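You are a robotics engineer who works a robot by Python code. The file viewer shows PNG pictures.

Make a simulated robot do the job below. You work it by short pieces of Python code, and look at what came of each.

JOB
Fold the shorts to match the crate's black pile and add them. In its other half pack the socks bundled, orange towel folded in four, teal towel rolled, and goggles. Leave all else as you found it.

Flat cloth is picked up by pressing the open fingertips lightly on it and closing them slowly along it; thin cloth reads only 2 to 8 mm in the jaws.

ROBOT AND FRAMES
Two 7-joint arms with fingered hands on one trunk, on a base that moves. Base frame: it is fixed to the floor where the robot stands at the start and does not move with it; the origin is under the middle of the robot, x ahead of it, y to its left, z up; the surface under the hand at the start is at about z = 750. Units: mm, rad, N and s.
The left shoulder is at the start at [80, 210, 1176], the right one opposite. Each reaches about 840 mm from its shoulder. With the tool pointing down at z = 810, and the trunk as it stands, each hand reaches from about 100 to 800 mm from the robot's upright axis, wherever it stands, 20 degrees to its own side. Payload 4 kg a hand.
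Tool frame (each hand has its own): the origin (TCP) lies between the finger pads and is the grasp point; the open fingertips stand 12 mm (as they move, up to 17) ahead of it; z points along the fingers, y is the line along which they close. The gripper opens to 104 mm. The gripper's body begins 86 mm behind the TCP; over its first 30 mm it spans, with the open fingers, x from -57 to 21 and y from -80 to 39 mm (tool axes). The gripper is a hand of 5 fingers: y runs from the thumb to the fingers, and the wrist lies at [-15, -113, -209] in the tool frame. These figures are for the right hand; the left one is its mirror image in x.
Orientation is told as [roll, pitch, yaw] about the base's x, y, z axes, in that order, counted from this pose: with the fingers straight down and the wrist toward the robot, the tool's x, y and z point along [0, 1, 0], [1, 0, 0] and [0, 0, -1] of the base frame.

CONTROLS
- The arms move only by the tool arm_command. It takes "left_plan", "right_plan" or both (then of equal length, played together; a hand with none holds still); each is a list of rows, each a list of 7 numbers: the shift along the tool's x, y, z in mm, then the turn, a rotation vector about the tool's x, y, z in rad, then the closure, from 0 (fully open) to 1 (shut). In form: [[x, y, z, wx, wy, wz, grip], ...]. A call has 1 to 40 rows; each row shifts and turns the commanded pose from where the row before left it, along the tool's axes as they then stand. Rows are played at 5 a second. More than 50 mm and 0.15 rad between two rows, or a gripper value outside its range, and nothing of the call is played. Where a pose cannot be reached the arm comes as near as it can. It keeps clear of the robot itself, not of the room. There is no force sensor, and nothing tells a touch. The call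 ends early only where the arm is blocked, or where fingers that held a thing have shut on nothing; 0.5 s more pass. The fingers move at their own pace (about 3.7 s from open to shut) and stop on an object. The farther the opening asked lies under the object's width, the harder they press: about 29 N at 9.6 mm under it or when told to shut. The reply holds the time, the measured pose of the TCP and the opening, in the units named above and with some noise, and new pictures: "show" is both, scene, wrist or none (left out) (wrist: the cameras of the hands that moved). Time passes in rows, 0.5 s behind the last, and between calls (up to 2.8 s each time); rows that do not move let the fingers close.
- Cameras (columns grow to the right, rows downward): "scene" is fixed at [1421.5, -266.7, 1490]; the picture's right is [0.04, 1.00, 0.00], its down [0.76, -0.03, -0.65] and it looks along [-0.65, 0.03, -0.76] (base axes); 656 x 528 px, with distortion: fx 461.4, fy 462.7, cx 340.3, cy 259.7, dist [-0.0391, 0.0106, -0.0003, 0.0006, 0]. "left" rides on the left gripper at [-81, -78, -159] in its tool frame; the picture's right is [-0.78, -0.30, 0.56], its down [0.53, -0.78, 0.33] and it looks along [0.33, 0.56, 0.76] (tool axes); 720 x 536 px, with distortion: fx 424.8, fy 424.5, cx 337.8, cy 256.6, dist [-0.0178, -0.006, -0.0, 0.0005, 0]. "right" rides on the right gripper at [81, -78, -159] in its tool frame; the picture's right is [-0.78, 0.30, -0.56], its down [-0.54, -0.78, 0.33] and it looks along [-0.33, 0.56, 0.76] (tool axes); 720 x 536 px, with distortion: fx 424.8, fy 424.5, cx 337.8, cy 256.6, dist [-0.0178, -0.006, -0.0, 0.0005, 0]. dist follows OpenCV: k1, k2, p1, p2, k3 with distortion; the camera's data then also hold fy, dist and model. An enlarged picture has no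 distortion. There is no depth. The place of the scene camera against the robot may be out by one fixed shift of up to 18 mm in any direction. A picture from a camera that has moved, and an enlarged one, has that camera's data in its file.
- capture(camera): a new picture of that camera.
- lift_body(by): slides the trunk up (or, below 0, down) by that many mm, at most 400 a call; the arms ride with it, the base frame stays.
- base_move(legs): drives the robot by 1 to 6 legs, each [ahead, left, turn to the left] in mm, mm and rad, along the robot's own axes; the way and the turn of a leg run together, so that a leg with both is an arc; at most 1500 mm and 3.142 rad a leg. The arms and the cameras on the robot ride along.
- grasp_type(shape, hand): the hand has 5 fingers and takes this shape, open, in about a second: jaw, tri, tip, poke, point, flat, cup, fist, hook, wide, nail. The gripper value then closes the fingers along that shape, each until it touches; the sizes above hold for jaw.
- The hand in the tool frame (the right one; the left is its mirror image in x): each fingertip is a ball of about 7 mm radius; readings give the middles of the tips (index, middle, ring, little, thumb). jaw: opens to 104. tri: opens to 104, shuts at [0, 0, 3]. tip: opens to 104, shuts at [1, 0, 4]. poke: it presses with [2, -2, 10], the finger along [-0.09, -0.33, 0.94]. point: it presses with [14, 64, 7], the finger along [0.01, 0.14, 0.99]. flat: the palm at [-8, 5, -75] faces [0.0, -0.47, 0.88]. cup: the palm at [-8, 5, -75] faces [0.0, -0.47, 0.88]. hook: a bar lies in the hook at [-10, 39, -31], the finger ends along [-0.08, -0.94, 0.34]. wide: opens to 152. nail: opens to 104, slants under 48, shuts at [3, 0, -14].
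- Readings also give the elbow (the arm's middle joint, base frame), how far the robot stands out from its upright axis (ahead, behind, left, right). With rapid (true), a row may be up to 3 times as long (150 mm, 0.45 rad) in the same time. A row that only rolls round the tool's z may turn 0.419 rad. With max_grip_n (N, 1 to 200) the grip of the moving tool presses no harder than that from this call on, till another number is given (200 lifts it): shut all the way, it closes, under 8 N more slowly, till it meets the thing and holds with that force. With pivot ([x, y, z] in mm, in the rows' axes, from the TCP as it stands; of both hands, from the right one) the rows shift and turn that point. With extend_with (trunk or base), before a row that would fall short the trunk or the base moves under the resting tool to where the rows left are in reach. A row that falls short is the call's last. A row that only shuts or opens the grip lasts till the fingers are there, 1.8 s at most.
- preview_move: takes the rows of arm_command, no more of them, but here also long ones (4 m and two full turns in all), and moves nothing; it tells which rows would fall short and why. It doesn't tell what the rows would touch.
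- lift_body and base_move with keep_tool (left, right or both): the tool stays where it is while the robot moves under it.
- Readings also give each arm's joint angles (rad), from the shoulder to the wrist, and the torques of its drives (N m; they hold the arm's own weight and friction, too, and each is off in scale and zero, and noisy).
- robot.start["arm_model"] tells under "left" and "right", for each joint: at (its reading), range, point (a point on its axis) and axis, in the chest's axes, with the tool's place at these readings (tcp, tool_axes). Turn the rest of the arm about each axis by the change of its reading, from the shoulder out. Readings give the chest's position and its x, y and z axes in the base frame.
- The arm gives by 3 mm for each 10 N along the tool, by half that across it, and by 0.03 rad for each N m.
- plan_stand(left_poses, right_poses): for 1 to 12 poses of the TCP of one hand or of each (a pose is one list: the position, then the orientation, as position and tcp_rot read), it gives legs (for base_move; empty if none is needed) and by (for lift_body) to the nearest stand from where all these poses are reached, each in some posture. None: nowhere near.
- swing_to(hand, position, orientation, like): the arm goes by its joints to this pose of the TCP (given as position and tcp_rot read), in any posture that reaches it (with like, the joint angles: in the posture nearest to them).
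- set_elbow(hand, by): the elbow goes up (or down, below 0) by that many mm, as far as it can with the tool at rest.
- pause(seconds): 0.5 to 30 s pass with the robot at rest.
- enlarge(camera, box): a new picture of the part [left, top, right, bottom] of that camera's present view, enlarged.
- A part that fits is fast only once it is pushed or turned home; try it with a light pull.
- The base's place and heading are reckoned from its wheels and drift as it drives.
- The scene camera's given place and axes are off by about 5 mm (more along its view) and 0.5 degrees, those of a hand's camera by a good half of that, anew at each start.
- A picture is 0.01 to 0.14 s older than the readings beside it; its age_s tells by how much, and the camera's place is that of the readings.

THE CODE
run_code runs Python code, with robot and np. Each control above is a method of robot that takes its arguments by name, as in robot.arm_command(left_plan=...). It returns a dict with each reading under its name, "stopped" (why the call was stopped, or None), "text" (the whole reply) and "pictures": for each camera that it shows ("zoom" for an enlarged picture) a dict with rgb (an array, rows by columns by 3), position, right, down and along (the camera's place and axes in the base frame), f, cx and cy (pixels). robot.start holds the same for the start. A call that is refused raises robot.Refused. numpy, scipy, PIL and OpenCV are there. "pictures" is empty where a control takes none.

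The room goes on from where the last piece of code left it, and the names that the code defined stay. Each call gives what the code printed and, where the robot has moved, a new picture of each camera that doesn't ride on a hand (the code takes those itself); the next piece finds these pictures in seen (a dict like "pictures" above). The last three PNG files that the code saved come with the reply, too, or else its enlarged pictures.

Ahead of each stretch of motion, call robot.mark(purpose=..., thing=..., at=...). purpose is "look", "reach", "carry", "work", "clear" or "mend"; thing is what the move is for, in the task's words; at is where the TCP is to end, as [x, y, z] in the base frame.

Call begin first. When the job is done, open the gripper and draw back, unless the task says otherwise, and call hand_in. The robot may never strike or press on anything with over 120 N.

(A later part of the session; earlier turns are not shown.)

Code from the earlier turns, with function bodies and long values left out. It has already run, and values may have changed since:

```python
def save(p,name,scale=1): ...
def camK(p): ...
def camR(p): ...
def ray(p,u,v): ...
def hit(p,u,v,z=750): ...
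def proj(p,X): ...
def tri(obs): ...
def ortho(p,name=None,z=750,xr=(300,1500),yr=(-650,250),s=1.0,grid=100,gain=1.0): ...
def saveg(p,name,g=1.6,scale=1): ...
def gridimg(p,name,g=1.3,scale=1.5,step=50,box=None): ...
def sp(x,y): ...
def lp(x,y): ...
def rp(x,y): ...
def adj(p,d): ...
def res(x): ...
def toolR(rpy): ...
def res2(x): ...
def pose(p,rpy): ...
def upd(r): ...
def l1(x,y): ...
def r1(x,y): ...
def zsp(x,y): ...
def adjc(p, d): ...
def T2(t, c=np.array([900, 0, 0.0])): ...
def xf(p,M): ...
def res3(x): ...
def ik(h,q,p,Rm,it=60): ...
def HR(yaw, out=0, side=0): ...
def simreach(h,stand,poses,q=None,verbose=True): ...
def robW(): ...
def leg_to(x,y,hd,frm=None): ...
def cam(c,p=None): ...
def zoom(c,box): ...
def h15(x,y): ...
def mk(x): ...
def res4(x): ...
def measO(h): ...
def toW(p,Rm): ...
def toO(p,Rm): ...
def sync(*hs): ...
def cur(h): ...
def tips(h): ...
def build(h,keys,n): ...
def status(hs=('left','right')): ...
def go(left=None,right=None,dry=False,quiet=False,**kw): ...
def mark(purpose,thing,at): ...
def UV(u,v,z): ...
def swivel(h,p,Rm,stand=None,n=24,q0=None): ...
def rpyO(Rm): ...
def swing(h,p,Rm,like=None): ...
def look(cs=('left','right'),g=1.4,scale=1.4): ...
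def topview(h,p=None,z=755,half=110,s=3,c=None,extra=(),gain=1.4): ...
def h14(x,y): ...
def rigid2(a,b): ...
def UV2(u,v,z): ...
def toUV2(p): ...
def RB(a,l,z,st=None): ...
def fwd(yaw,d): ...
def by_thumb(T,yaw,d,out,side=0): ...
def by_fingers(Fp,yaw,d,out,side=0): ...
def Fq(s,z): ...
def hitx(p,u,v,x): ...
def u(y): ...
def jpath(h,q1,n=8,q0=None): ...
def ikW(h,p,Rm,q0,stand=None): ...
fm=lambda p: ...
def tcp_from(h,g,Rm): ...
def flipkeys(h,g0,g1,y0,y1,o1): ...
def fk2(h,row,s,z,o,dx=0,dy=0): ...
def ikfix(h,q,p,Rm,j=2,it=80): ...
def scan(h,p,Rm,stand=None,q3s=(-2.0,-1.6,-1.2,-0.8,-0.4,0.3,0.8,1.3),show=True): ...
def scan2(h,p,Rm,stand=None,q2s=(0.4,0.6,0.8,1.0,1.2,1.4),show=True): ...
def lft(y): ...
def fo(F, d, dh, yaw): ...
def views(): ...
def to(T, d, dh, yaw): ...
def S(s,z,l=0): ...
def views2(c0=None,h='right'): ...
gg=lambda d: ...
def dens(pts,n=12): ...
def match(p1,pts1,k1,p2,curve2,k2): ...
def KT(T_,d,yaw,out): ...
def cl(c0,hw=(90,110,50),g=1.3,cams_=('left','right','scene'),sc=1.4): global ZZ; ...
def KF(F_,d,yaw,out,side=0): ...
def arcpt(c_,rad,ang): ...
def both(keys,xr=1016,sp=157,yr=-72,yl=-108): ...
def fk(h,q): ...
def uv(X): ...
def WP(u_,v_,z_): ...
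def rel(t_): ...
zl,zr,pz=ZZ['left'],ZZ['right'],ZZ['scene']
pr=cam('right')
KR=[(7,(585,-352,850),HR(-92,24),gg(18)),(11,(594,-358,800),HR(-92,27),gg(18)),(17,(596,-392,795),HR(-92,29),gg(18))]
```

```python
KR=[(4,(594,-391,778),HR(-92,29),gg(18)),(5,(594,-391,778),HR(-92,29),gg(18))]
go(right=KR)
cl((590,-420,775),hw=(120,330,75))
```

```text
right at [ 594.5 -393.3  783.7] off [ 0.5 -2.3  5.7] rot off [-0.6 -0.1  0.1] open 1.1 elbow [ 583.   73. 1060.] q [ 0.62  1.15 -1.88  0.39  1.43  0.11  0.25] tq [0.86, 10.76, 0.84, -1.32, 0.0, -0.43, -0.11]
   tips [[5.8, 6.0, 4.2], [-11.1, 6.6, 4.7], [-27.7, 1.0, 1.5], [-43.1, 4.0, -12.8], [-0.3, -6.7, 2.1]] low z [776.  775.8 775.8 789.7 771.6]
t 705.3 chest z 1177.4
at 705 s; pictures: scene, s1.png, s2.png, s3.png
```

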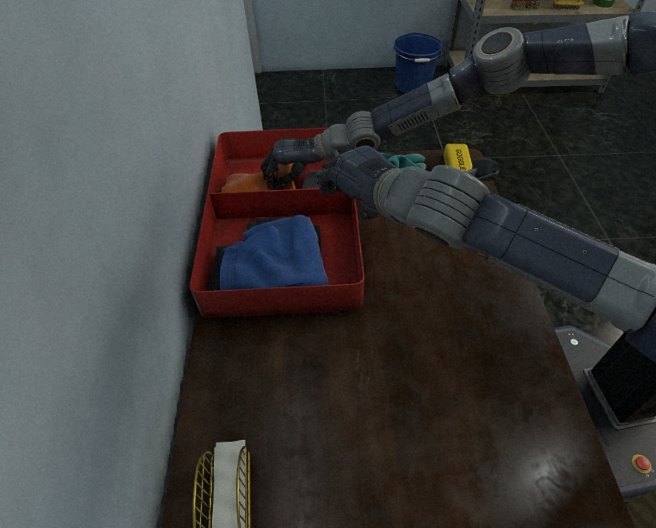

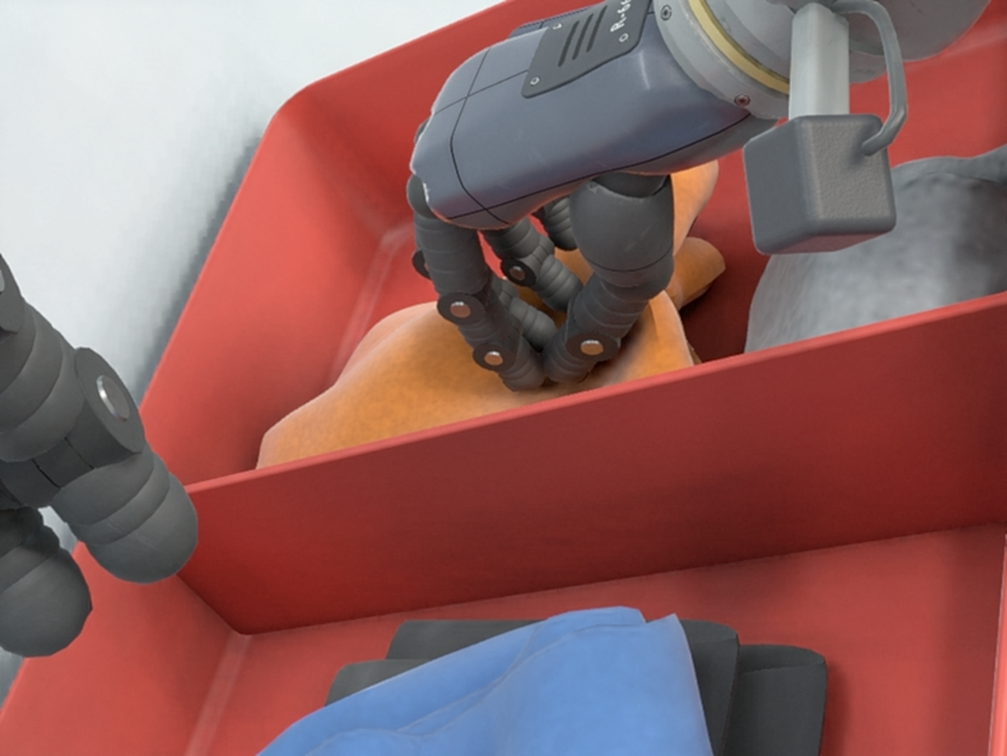

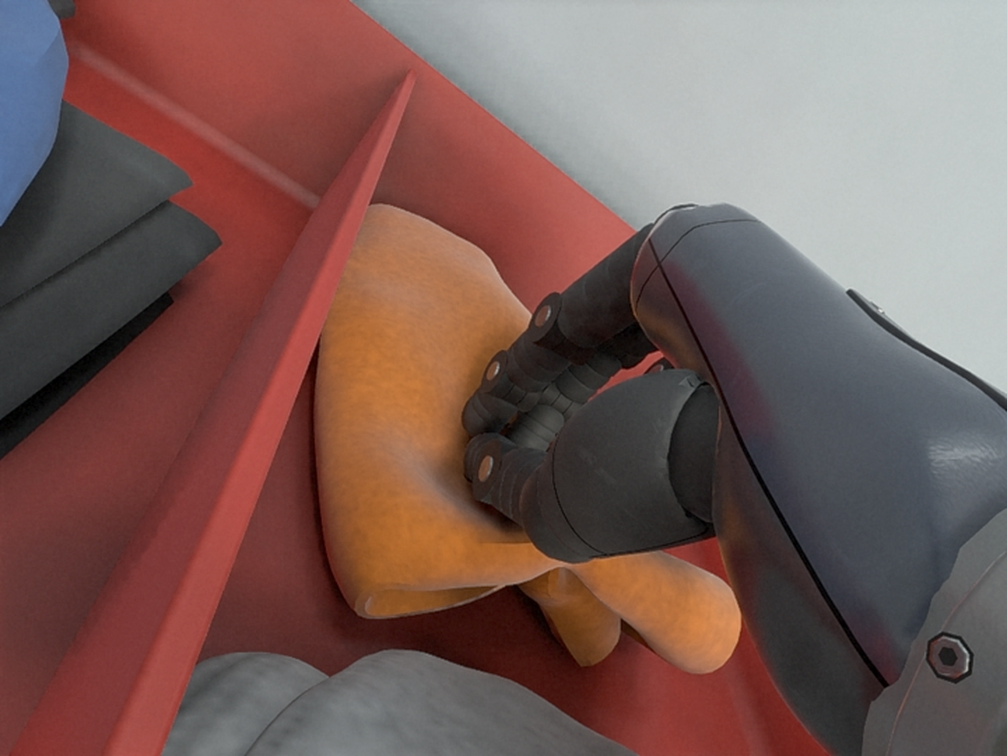

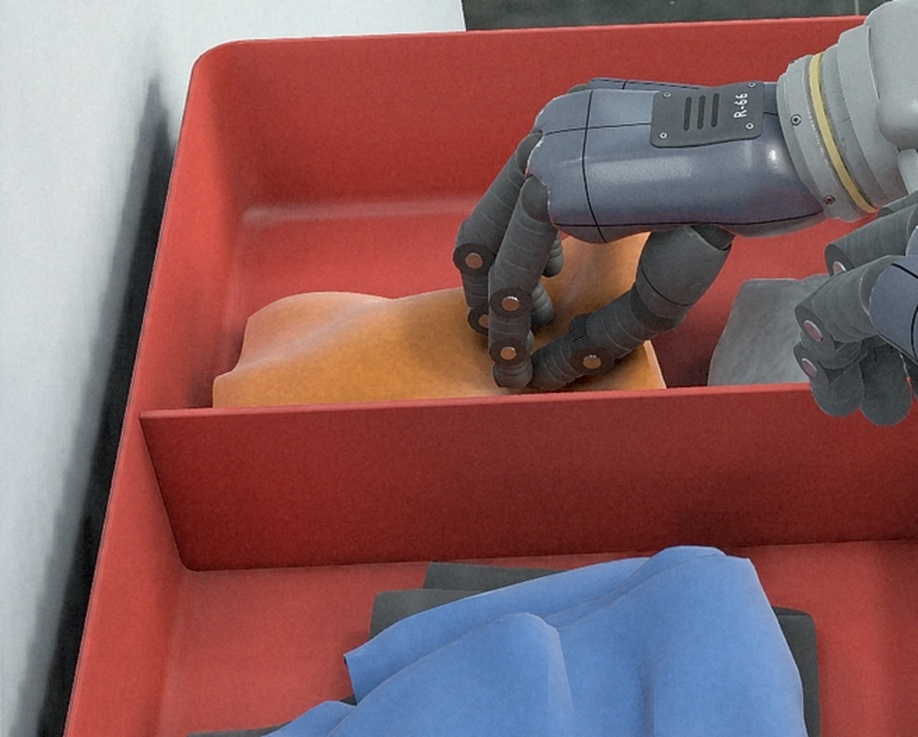

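```python
mark('mend','orange towel',(533,-345,785))
KR=[(3,(590,-380,815),HR(-92,26),gg(24)),(9,(538,-340,850),HR(-92,14),gg(62))]
go(right=KR)
cl((540,-350,780),hw=(100,200,60))
```

```text
right at [ 538.4 -339.5  850.5] off [0.4 0.5 0.5] rot off [-0.2 -0.3  0. ] open 47.9 elbow [ 533.  126. 1040.] q [ 0.89  1.12 -1.17  0.76  1.03 -0.6  -0.06] tq [0.0, 14.83, 4.54, 5.1, -0.01, 1.7, 0.06]
   tips [[6.8, 30.8, 4.1], [-11.4, 30.7, 3.6], [-27.5, 31.6, -0.2], [-43.1, 33.9, -12.1], [-1.1, -31.9, 2.5]] low z [847.1 847.5 851.3 863.3 833.2]
t 707.9 chest z 1178.4
at 708 s; pictures: scene, s1.png, s2.png, s3.png
```

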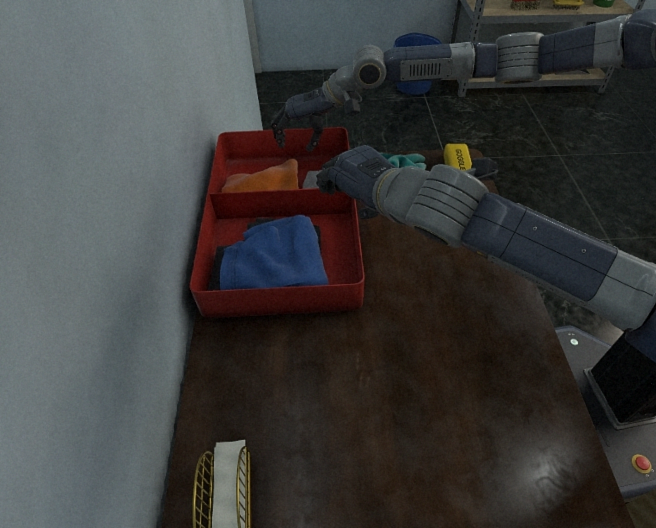

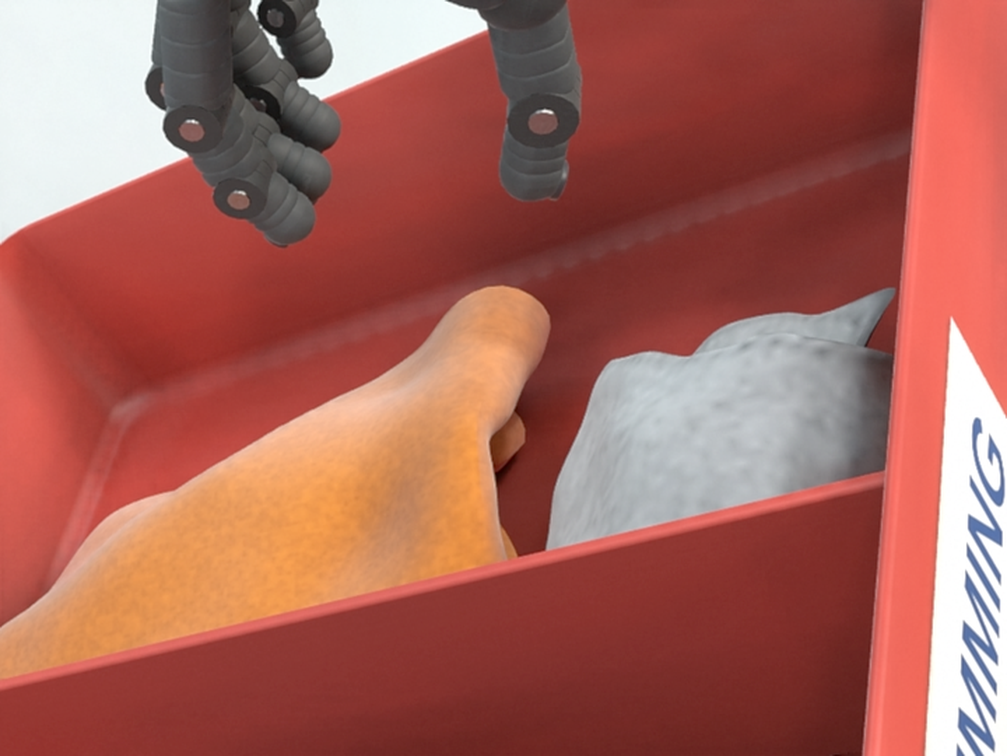

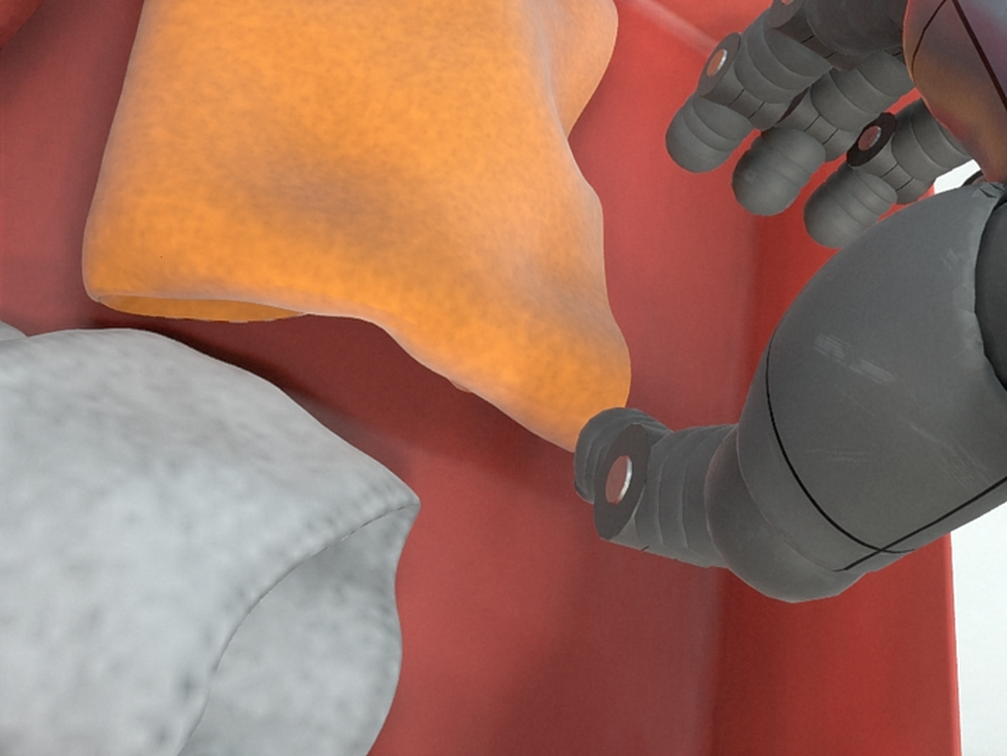

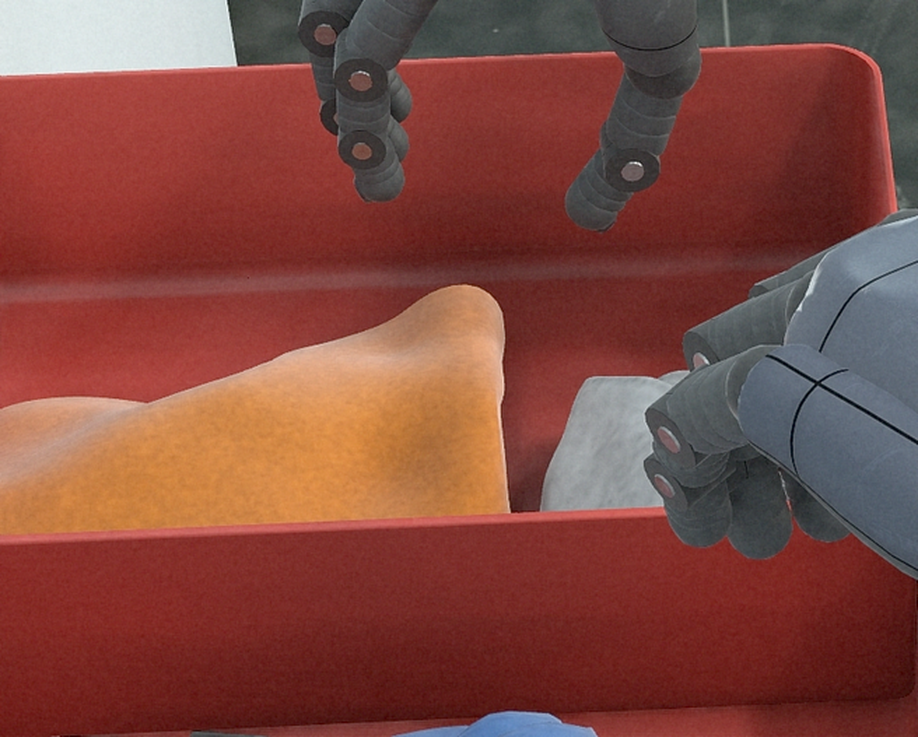

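```python
zl,zr,pz=ZZ['left'],ZZ['right'],ZZ['scene']
print('top',tri([(zl,500/1.4,287/1.4),(pz,465/1.4,286/1.4)]),tri([(zr,625/1.4,360/1.4),(pz,465/1.4,286/1.4)]))
print('front',tri([(zr,540/1.4,435/1.4),(pz,504/1.4,335/1.4)]),tri([(zr,560/1.4,445/1.4),(zl,549/1.4,325/1.4)]))
print('E2',tri([(zr,462/1.4,390/1.4),(zl,524/1.4,440/1.4)]))
print('arch',tri([(zr,350/1.4,318/1.4),(zl,490/1.4,440/1.4)]))
```

```text
top (array([ 514.32019581, -349.61806444,  793.20603529]), [np.float64(0.036523757871944514), np.float64(0.03652375787202115)]) (array([ 525.65530723, -349.60286909,  803.48859928]), [np.float64(1.6620766469262676), np.float64(1.6620766469262716)])
front (array([ 531.22232163, -336.94768099,  786.07607714]), [np.float64(0.8888887202052077), np.float64(0.8888887202053255)]) (array([ 525.42002726, -337.45111222,  783.80294111]), [np.float64(0.2977225211840335), np.float64(0.2977225211838771)])
E2 (array([ 543.47592763, -352.28359451,  761.33998285]), [np.float64(0.8954546677607138), np.float64(0.8954546677606472)])
arch (array([ 582.27741966, -336.76148461,  796.28434901]), [np.float64(0.8425431695340665), np.float64(0.8425431695341419)])
at 708 s; pictures: none, as the robot has not moved
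```

```python
Rq=HR(-90,20)
KR=[(3,(535,-348,812),Rq,gg(62)),(6,(535,-351,785),Rq,gg(60)),(10,(535,-352,782),Rq,gg(38)),(14,(535,-352,782),Rq,gg(17)),(15,(535,-352,782),Rq,1.0),(16,(535,-352,782),Rq,1.0),(17,(535,-352,782),Rq,1.0),(22,(548,-358,850),Rq,1.0)]
go(right=KR,max_grip_n=14)
cl((560,-380,800),hw=(130,330,75))
```

```text
right at [ 547.9 -358.3  850.4] off [-0.1 -0.3  0.4] rot off [-0.1 -0.3 -0. ] open 8.6 elbow [ 541.  124. 1033.] q [ 0.86  1.09 -1.15  0.72  1.12 -0.47 -0.18] tq [0.08, 14.92, 5.03, 5.18, 0.13, 1.68, -0.01]
   tips [[5.3, 11.9, 3.4], [-10.7, 10.8, 3.5], [-26.7, 6.3, 0.6], [-42.4, 8.7, -11.5], [0.8, -5.1, 0.8]] low z [844.3 843.8 844.9 857.  840.9]
t 713.6 chest z 1177.9
at 714 s; pictures: scene, s1.png, s2.png, s3.png
```

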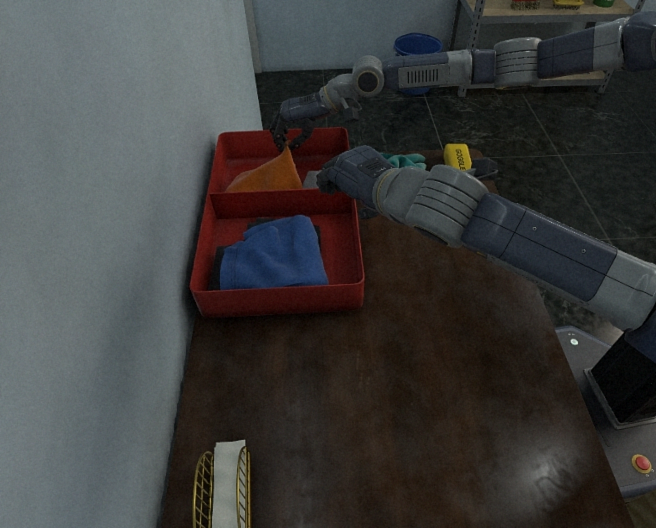

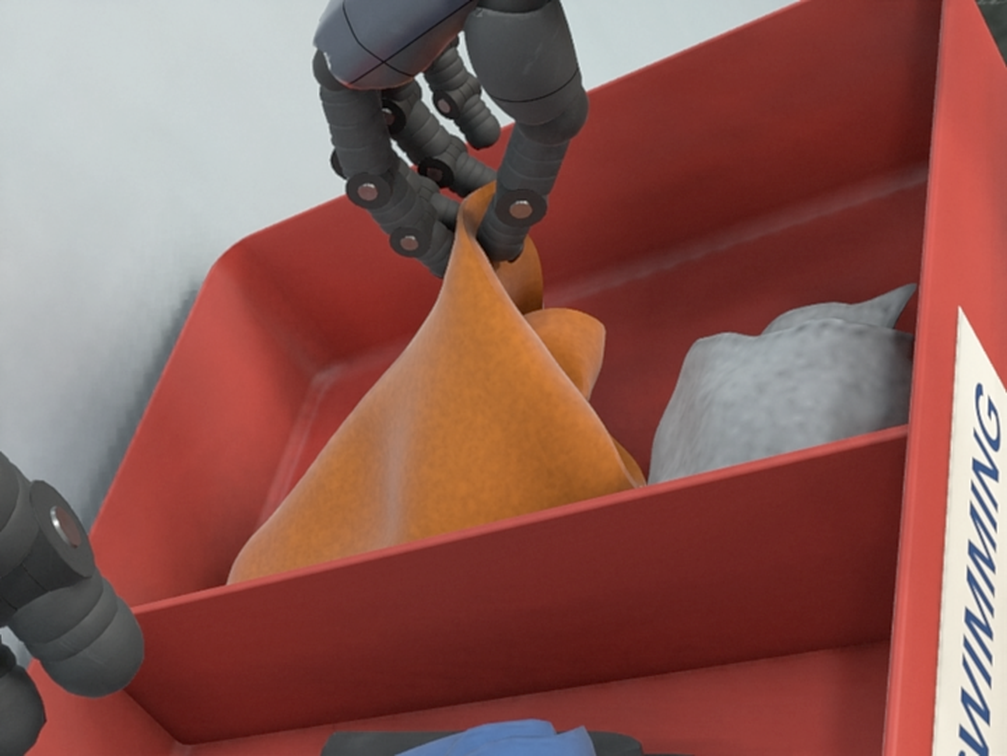

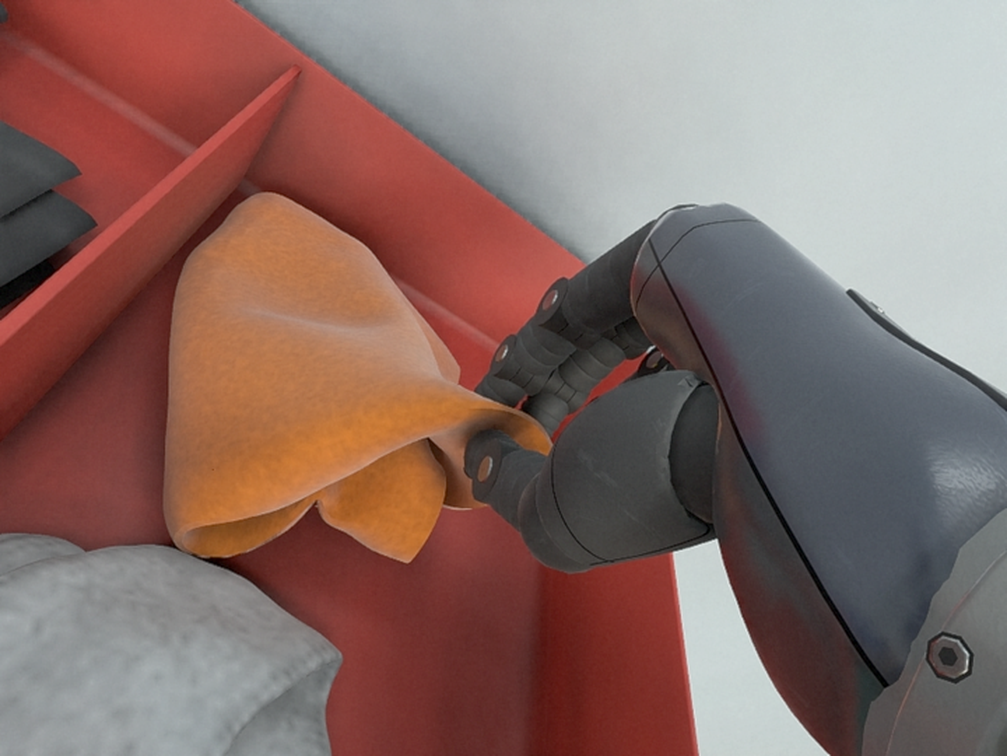

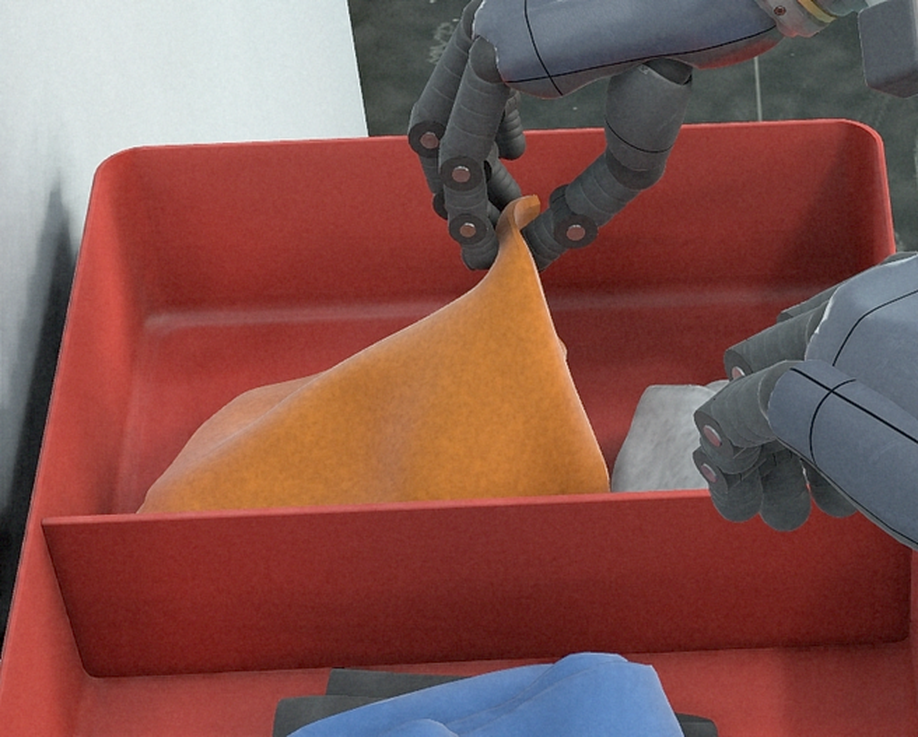

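```python
KR=[(5,(585,-395,950),HR(-90,26),1.0),(13,(595,-405,1160),HR(-88,28),1.0),(19,(720,-330,1185),HR(-82,28),1.0),(30,(1000,-215,1150),HR(-68,25),1.0)]
KL=[(6,(940,-200,1010),HR(-146,25),gg(50)),(20,(1210,-110,960),HR(-128,25),gg(50)),(30,(1210,-110,960),HR(-128,25),gg(50))]
go(left=KL,right=KR,dry=True)
```

```text
left max step 28.6 rot 0.022
right max step 32.7 rot 0.023
every row is in reach
left fingertips at the last pose, as now bent (base frame): [[1218.0, -110.0, 968.0], [1231.0, -120.0, 968.0], [1246.0, -129.0, 972.0], [1260.0, -135.0, 984.0], [1250.0, -75.0, 947.0]]
right fingertips at the last pose, as now bent (base frame): [[1041.0, -214.0, 1152.0], [1026.0, -220.0, 1152.0], [1009.0, -220.0, 1153.0], [993.0, -224.0, 1165.0], [1030.0, -200.0, 1147.0]]
left model: max err 0.3 lowest elbow [1429.  314. 1085.] last elbow [1430.  318. 1087.] q [ 1.23  1.26 -1.55  1.61  1.9  -0.66 -0.73]
right model: max err 0.3 lowest elbow [ 545.  114. 1040.] last elbow [ 639.   19. 1188.] q [ 0.37  1.62 -1.22  1.5   0.78 -1.21  0.9 ]
at 714 s; pictures: scene
```

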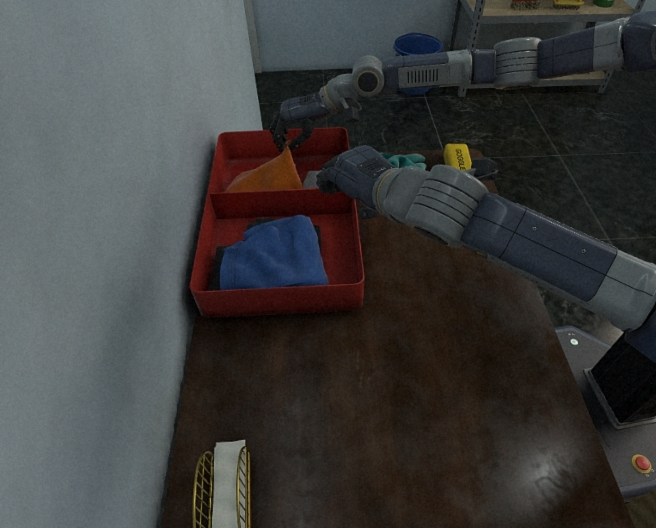

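```python
KR=[(5,(585,-395,950),HR(-90,26),1.0),(13,(595,-405,1160),HR(-88,28),1.0),(19,(720,-330,1190),HR(-82,28),1.0),(30,(1030,-200,1170),HR(-68,25),1.0),(34,(1040,-195,1110),HR(-68,25),1.0)]
KL=[(6,(940,-200,1010),HR(-146,25),gg(50)),(20,(1230,-100,950),HR(-128,25),gg(50)),(34,(1230,-100,950),HR(-128,25),gg(50))]
go(left=KL,right=KR)
```

```text
left at [1228.4  -99.8  951.3] off [-1.6  0.2  1.3] rot off [0.2 0.1 0.1] open 38.0 elbow [1428.  335. 1075.] q [ 1.29  1.22 -1.54  1.6   1.91 -0.71 -0.8 ] tq [0.94, 9.58, 5.12, 2.57, 0.4, 1.0, 0.04]
   tips [[-5.8, 24.8, 4.2], [11.6, 25.7, 4.3], [27.9, 26.0, -0.2], [43.0, 28.5, -11.5], [0.2, -26.6, 3.2]] low z [951.  951.2 955.3 966.6 930.2]
right at [1039.8 -193.5 1110.4] off [-0.2  1.5  0.4] rot off [-0.2 -0.1  0. ] open 7.5 elbow [ 663.   14. 1179.] q [ 0.29  1.59 -1.32  1.55  0.66 -1.22  1.06] tq [0.37, 12.0, 7.86, 0.02, -0.71, 1.02, 0.01]
   tips [[5.3, 11.6, 4.1], [-10.7, 10.8, 3.5], [-28.1, 5.0, -0.1], [-42.4, 8.7, -11.5], [1.7, -5.2, 0.1]] low z [1104.6 1104.8 1105.6 1117.5 1101.1]
t 721.7 chest z 1178.0
at 722 s; pictures: scene
```

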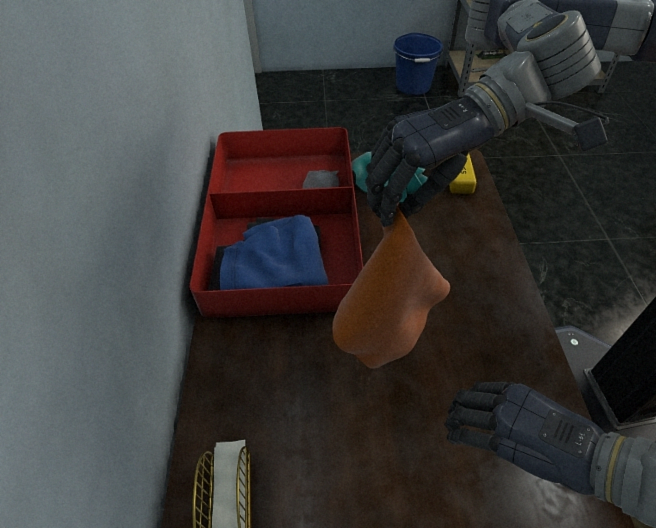

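```python
cl((1040,-195,930),hw=(330,330,130))
```

```text
at 723 s; pictures: s1.png, s2.png, s3.png
```

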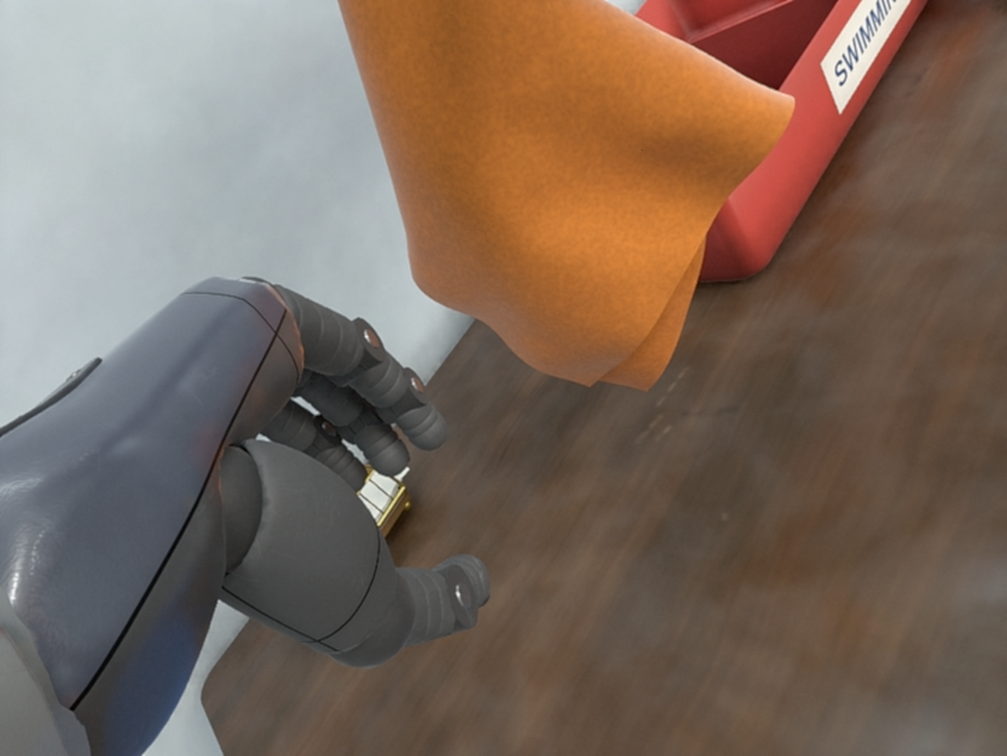

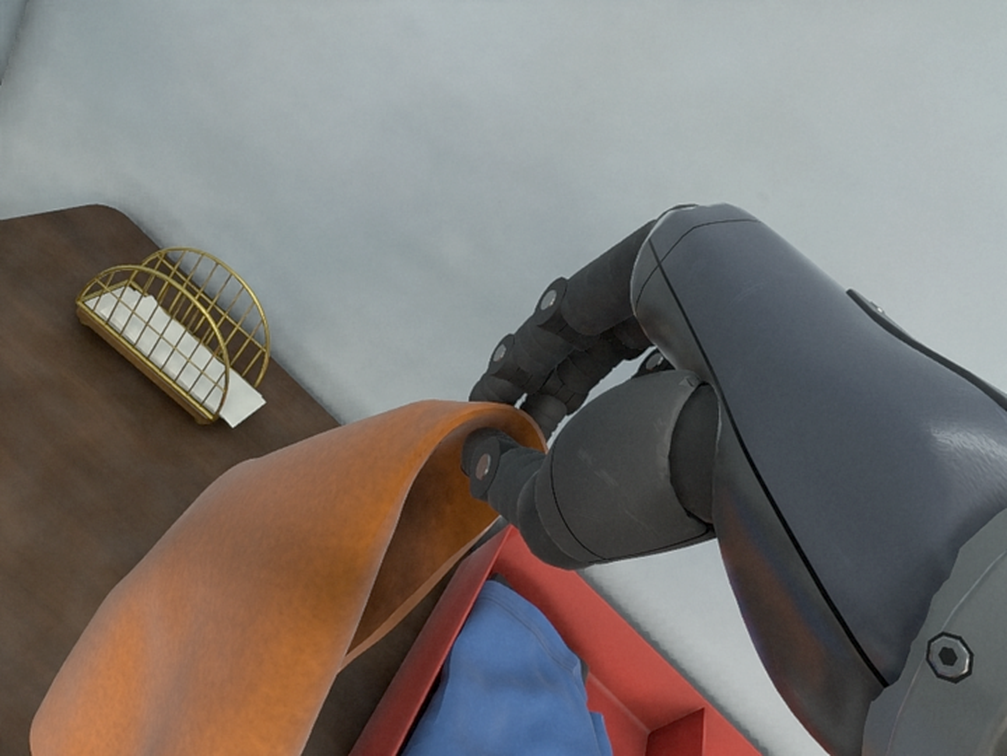

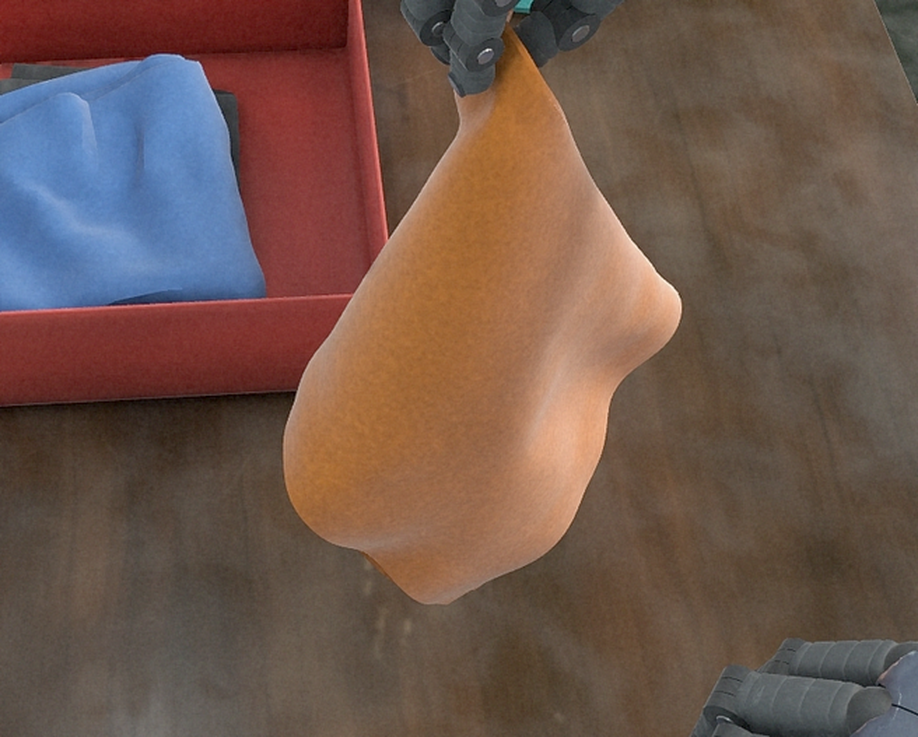

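```python
zl,zr,pz=ZZ['left'],ZZ['right'],ZZ['scene']
P0=cur('right')[0]
print('D',rel(tri([(zl,590/1.4,386/1.4),(pz,446/1.4,604/1.4)])),'E2',rel(tri([(zl,793/1.4,105/1.4),(pz,681/1.4,305/1.4)])))
KR=[(14,(1005,-150,1190),HR(8,25),1.0)]
KL=[(14,(1170,-150,915),HR(-108,0,-72),gg(54))]
go(left=KL,right=KR,dry=True)
```

```text
D (array([  59.,   -6., -273.]), array([0.7, 0.7])) E2 (array([ -35.,  100., -187.]), array([1.1, 1.1]))
left max step 6.1 rot 0.092
right max step 7.0 rot 0.095
every row is in reach
left fingertips at the last pose, as now bent (base frame): [[1186.0, -158.0, 921.0], [1191.0, -159.0, 905.0], [1199.0, -162.0, 890.0], [1214.0, -169.0, 879.0], [1203.0, -108.0, 916.0]]
right fingertips at the last pose, as now bent (base frame): [[1045.0, -131.0, 1192.0], [1047.0, -148.0, 1191.0], [1043.0, -165.0, 1192.0], [1043.0, -181.0, 1205.0], [1029.0, -138.0, 1187.0]]
left model: max err 0.0 lowest elbow [1350.  181. 1044.] last elbow [1350.  181. 1044.] q [ 0.64  1.12 -1.37  0.52  2.53 -1.38 -0.45]
right model: max err 0.0 lowest elbow [ 622.   28. 1156.] last elbow [ 664.   14. 1175.] q [ 0.3   1.6  -0.89  0.86  2.05 -1.48 -0.91]
at 723 s; pictures: scene
```

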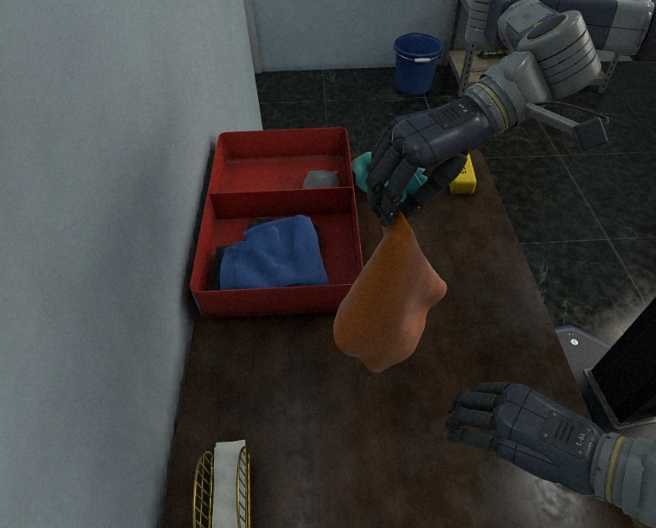

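```python
mark('mend','orange towel',(1030,-95,935))
KL=[(16,(1165,-110,915),HR(-108,0,-72),gg(54))]
KR=[(16,(1005,-150,1190),HR(8,25),1.0)]
go(left=KL,right=KR)
```

```text
left at [1163.5 -109.7  916. ] off [-1.5  0.3  1. ] rot off [0.2 0.3 0. ] open 40.8 elbow [1372.  233. 1025.] q [ 0.85  1.05 -1.4   0.84  2.44 -1.3  -0.36] tq [0.61, 11.41, 4.52, 3.64, 1.17, -0.23, -0.14]
   tips [[-5.8, 26.7, 3.7], [11.8, 26.9, 3.9], [28.7, 28.2, 0.0], [42.9, 29.3, -12.2], [-0.1, -27.3, 2.5]] low z [913.3 896.5 881.6 871.8 908.4]
right at [1004.8 -148.5 1190.6] off [-0.2  1.5  0.6] rot off [-0.1 -0.3  0.2] open 7.0 elbow [ 663.   14. 1168.] q [ 0.3   1.58 -0.85  0.89  2.01 -1.49 -0.89] tq [0.52, 14.75, 5.65, 2.76, 0.76, 1.24, 0.04]
   tips [[5.3, 11.6, 4.1], [-10.9, 9.1, 4.5], [-28.1, 5.0, -0.1], [-43.1, 7.1, -12.0], [4.1, -5.0, 1.1]] low z [1184.8 1183.4 1185.9 1197.6 1180.5]
t 726.9 chest z 1178.0
at 727 s; pictures: scene
```

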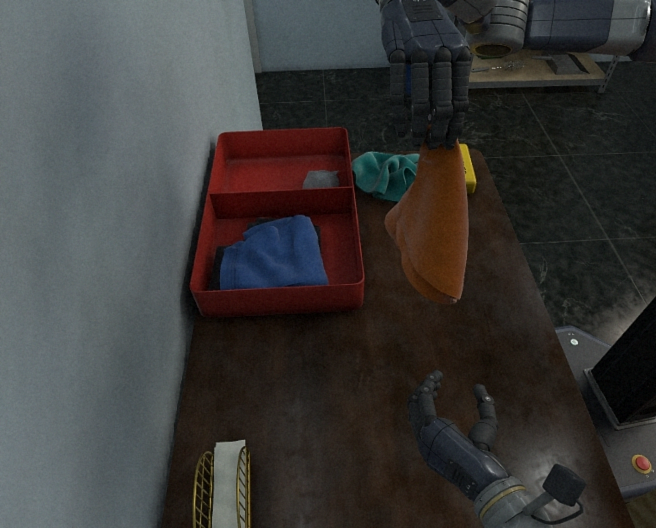

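```python
cl((1020,-110,960),hw=(200,330,90))
```

```text
at 729 s; pictures: s1.png, s2.png, s3.png
```

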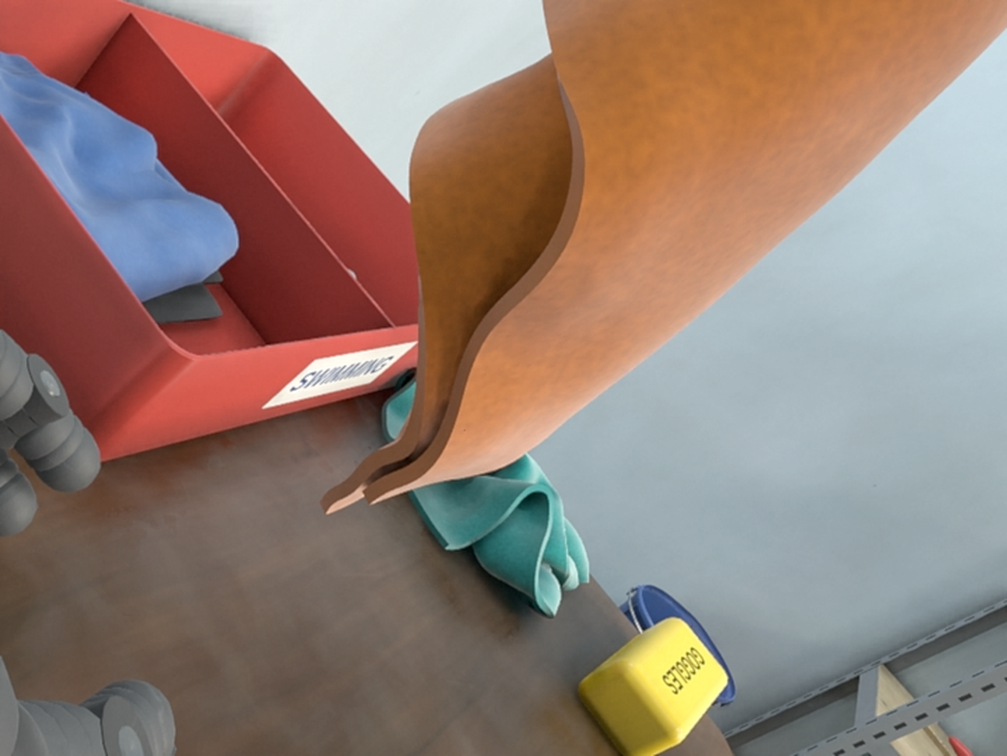

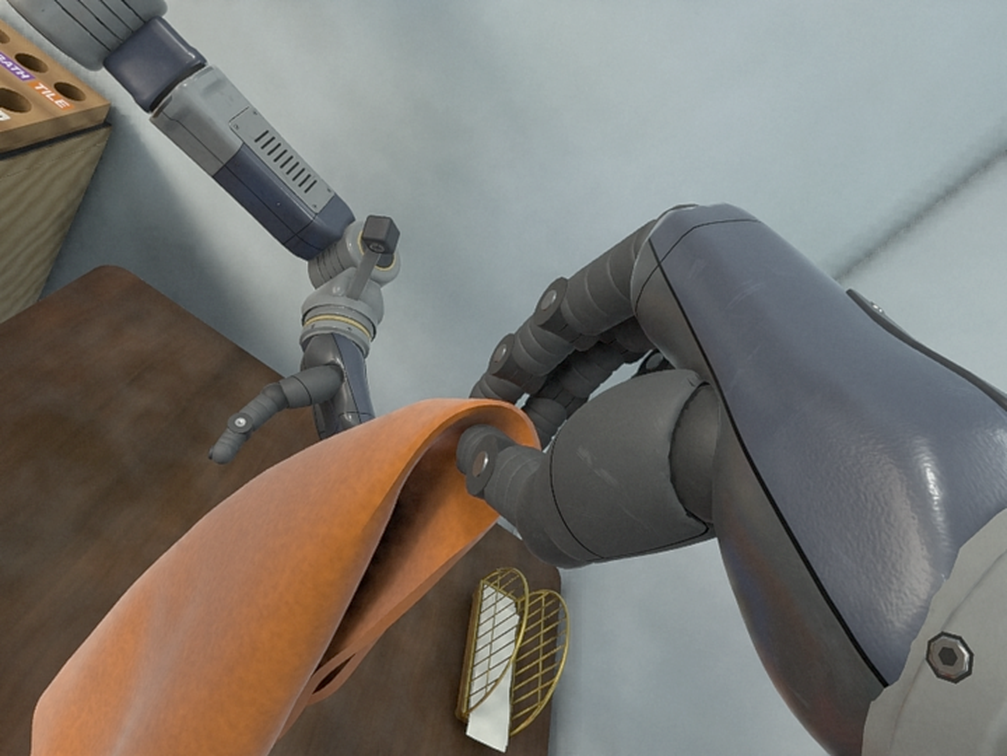

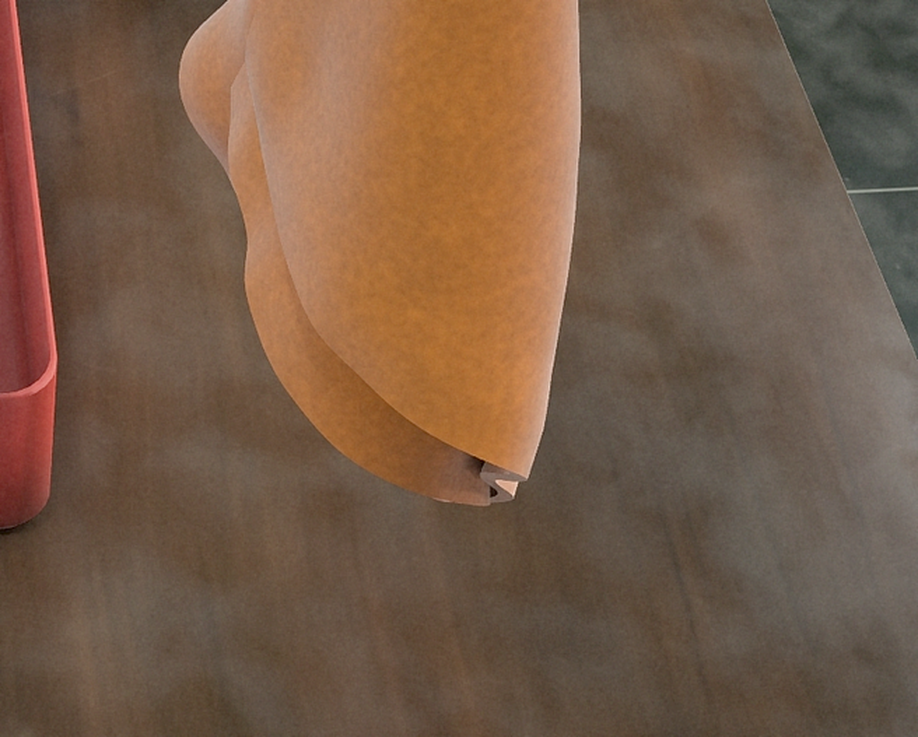

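```python
zl=zoom('left',[300,100,560,380]); pz=zoom('scene',[385,220,480,315]); saveg(zl,'s1.png',1.4,1.5); saveg(pz,'s3.png',1.4,1.7)
zl0,pz0=ZZ['left'],ZZ['scene']
print('outer');E1=match(zl0,[(372,500),(420,478),(450,420),(470,355),(520,290),(570,220),(578,140)],1.4,pz0,[(527,477),(480,457),(420,428),(360,380),(315,330),(285,260),(265,160),(247,60)],1.4)
print('inner');E2=match(zl0,[(325,510),(360,475),(405,435),(418,380),(418,290),(411,180)],1.4,pz0,[(490,505),(440,498),(380,472),(320,425),(270,360),(247,290),(243,220),(228,165)],1.4)
```

```text
outer
(372, 500) [ 989.3 -108.2  895.6] 0.11 [410. 420.]
(420, 478) [1026.6 -100.9  928.3] 0.11 [475. 455.]
(450, 420) [1044.7 -106.   951.6] 0.14 [484. 459.]
(470, 355) [1055.7 -113.7  969.3] 0.15 [475. 455.]
(520, 290) [1076.2 -114.3  992.2] 0.15 [504. 467.]
(570, 220) [1091.9 -115.9 1010.8] 0.07 [523. 475.]
(578, 140) [1095.9 -125.5 1021.8] 0.0 [496. 464.]
inner
(325, 510) [ 852.3 -133.2  810. ] 0.12 [246. 267.]
(360, 475) [ 850.3 -136.3  834.3] 0.02 [243. 220.]
(405, 435) [1053.2 -109.   943. ] 0.0 [473. 503.]
(418, 380) [1063.  -115.8  958. ] 0.07 [465. 502.]
(418, 290) [1070.3 -130.5  974.1] 0.09 [425. 492.]
(411, 180) [1060.7 -154.2  986.8] 0.09 [335. 437.]
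at 729 s; pictures: s1.png, s3.png
```

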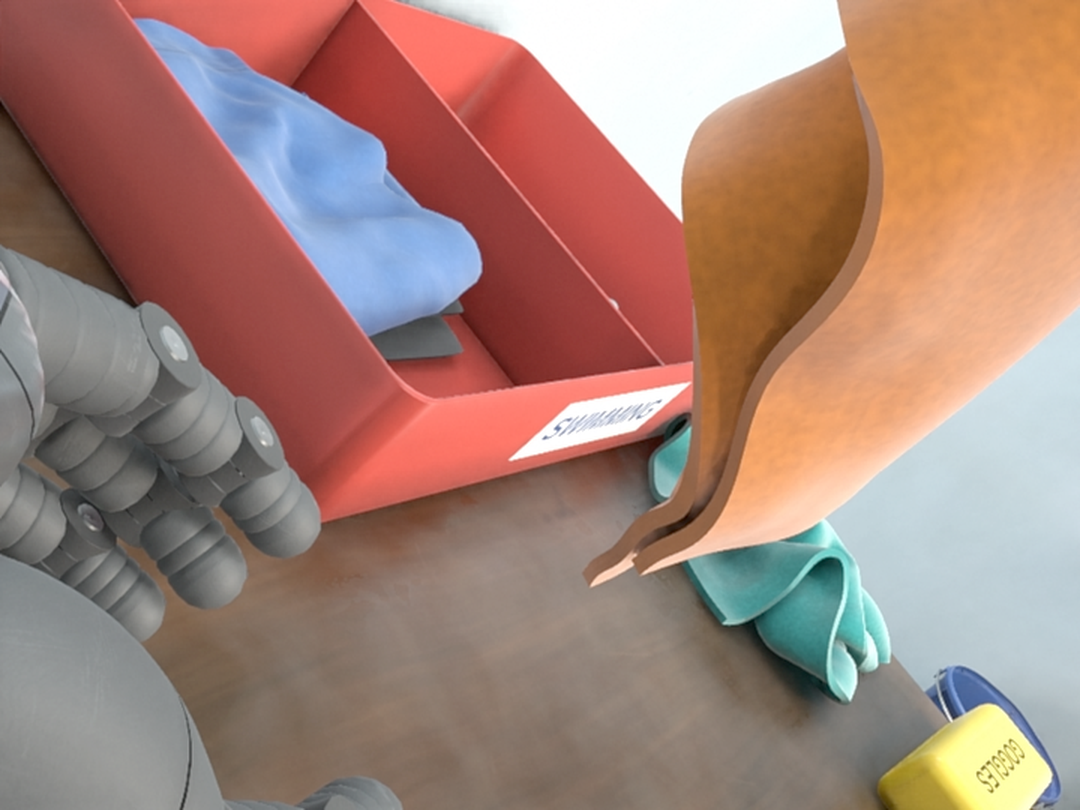

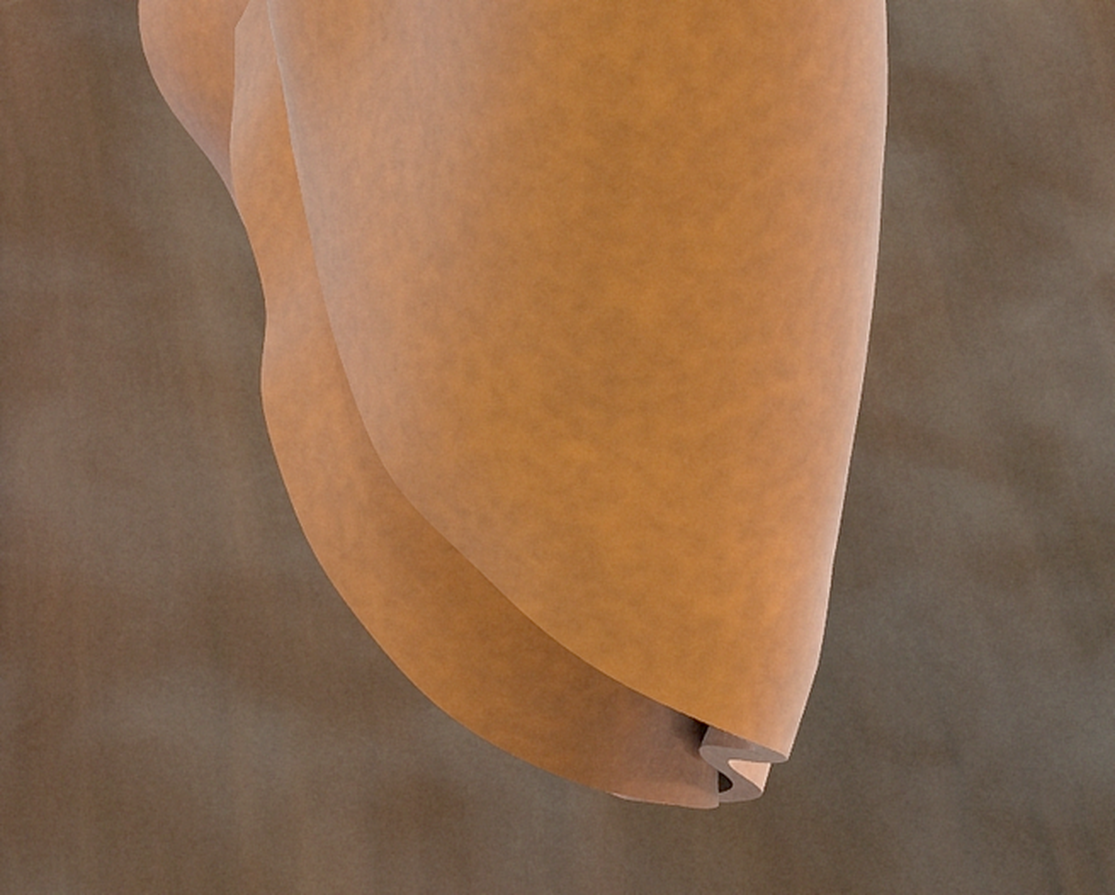

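```python
KL=[(5,*KF((1112,-130,972),46,-102,0,-80)),(10,*KF((1062,-126,991),44,-102,0,-80))]
go(left=KL,dry=True)
go(left=KL)
cl((1050,-115,975),hw=(150,330,60),cams_=('left','scene'))
```

```text
left max step 17.2 rot 0.035
every row is in reach
left fingertips at the last pose, as now bent (base frame): [[1088.0, -120.0, 999.0], [1091.0, -121.0, 982.0], [1097.0, -123.0, 966.0], [1111.0, -126.0, 953.0], [1099.0, -66.0, 993.0]]
left model: max err 0.2 lowest elbow [1379.  258. 1014.] last elbow [1378.  252. 1015.] q [ 0.93  1.   -1.44  1.29  2.42 -0.92 -0.05]
left at [1068.8 -105.8  993.5] off [-1.6 -0.5  1.8] rot off [-0.  -0.   0.1] open 31.5 elbow [1374.  255. 1012.] q [ 0.93  0.99 -1.42  1.31  2.39 -0.92 -0.03] tq [0.45, 10.11, 4.92, 4.16, 0.99, 0.11, -0.11]
   tips [[-6.1, 23.7, 3.6], [11.1, 22.0, 4.4], [27.2, 22.8, 0.4], [43.2, 25.3, -12.2], [0.6, -22.6, 2.7]] low z [991.9 974.8 959.6 946.1 985.4]
t 731.4 chest z 1178.2
at 732 s; pictures: scene, s1.png, s3.png
```

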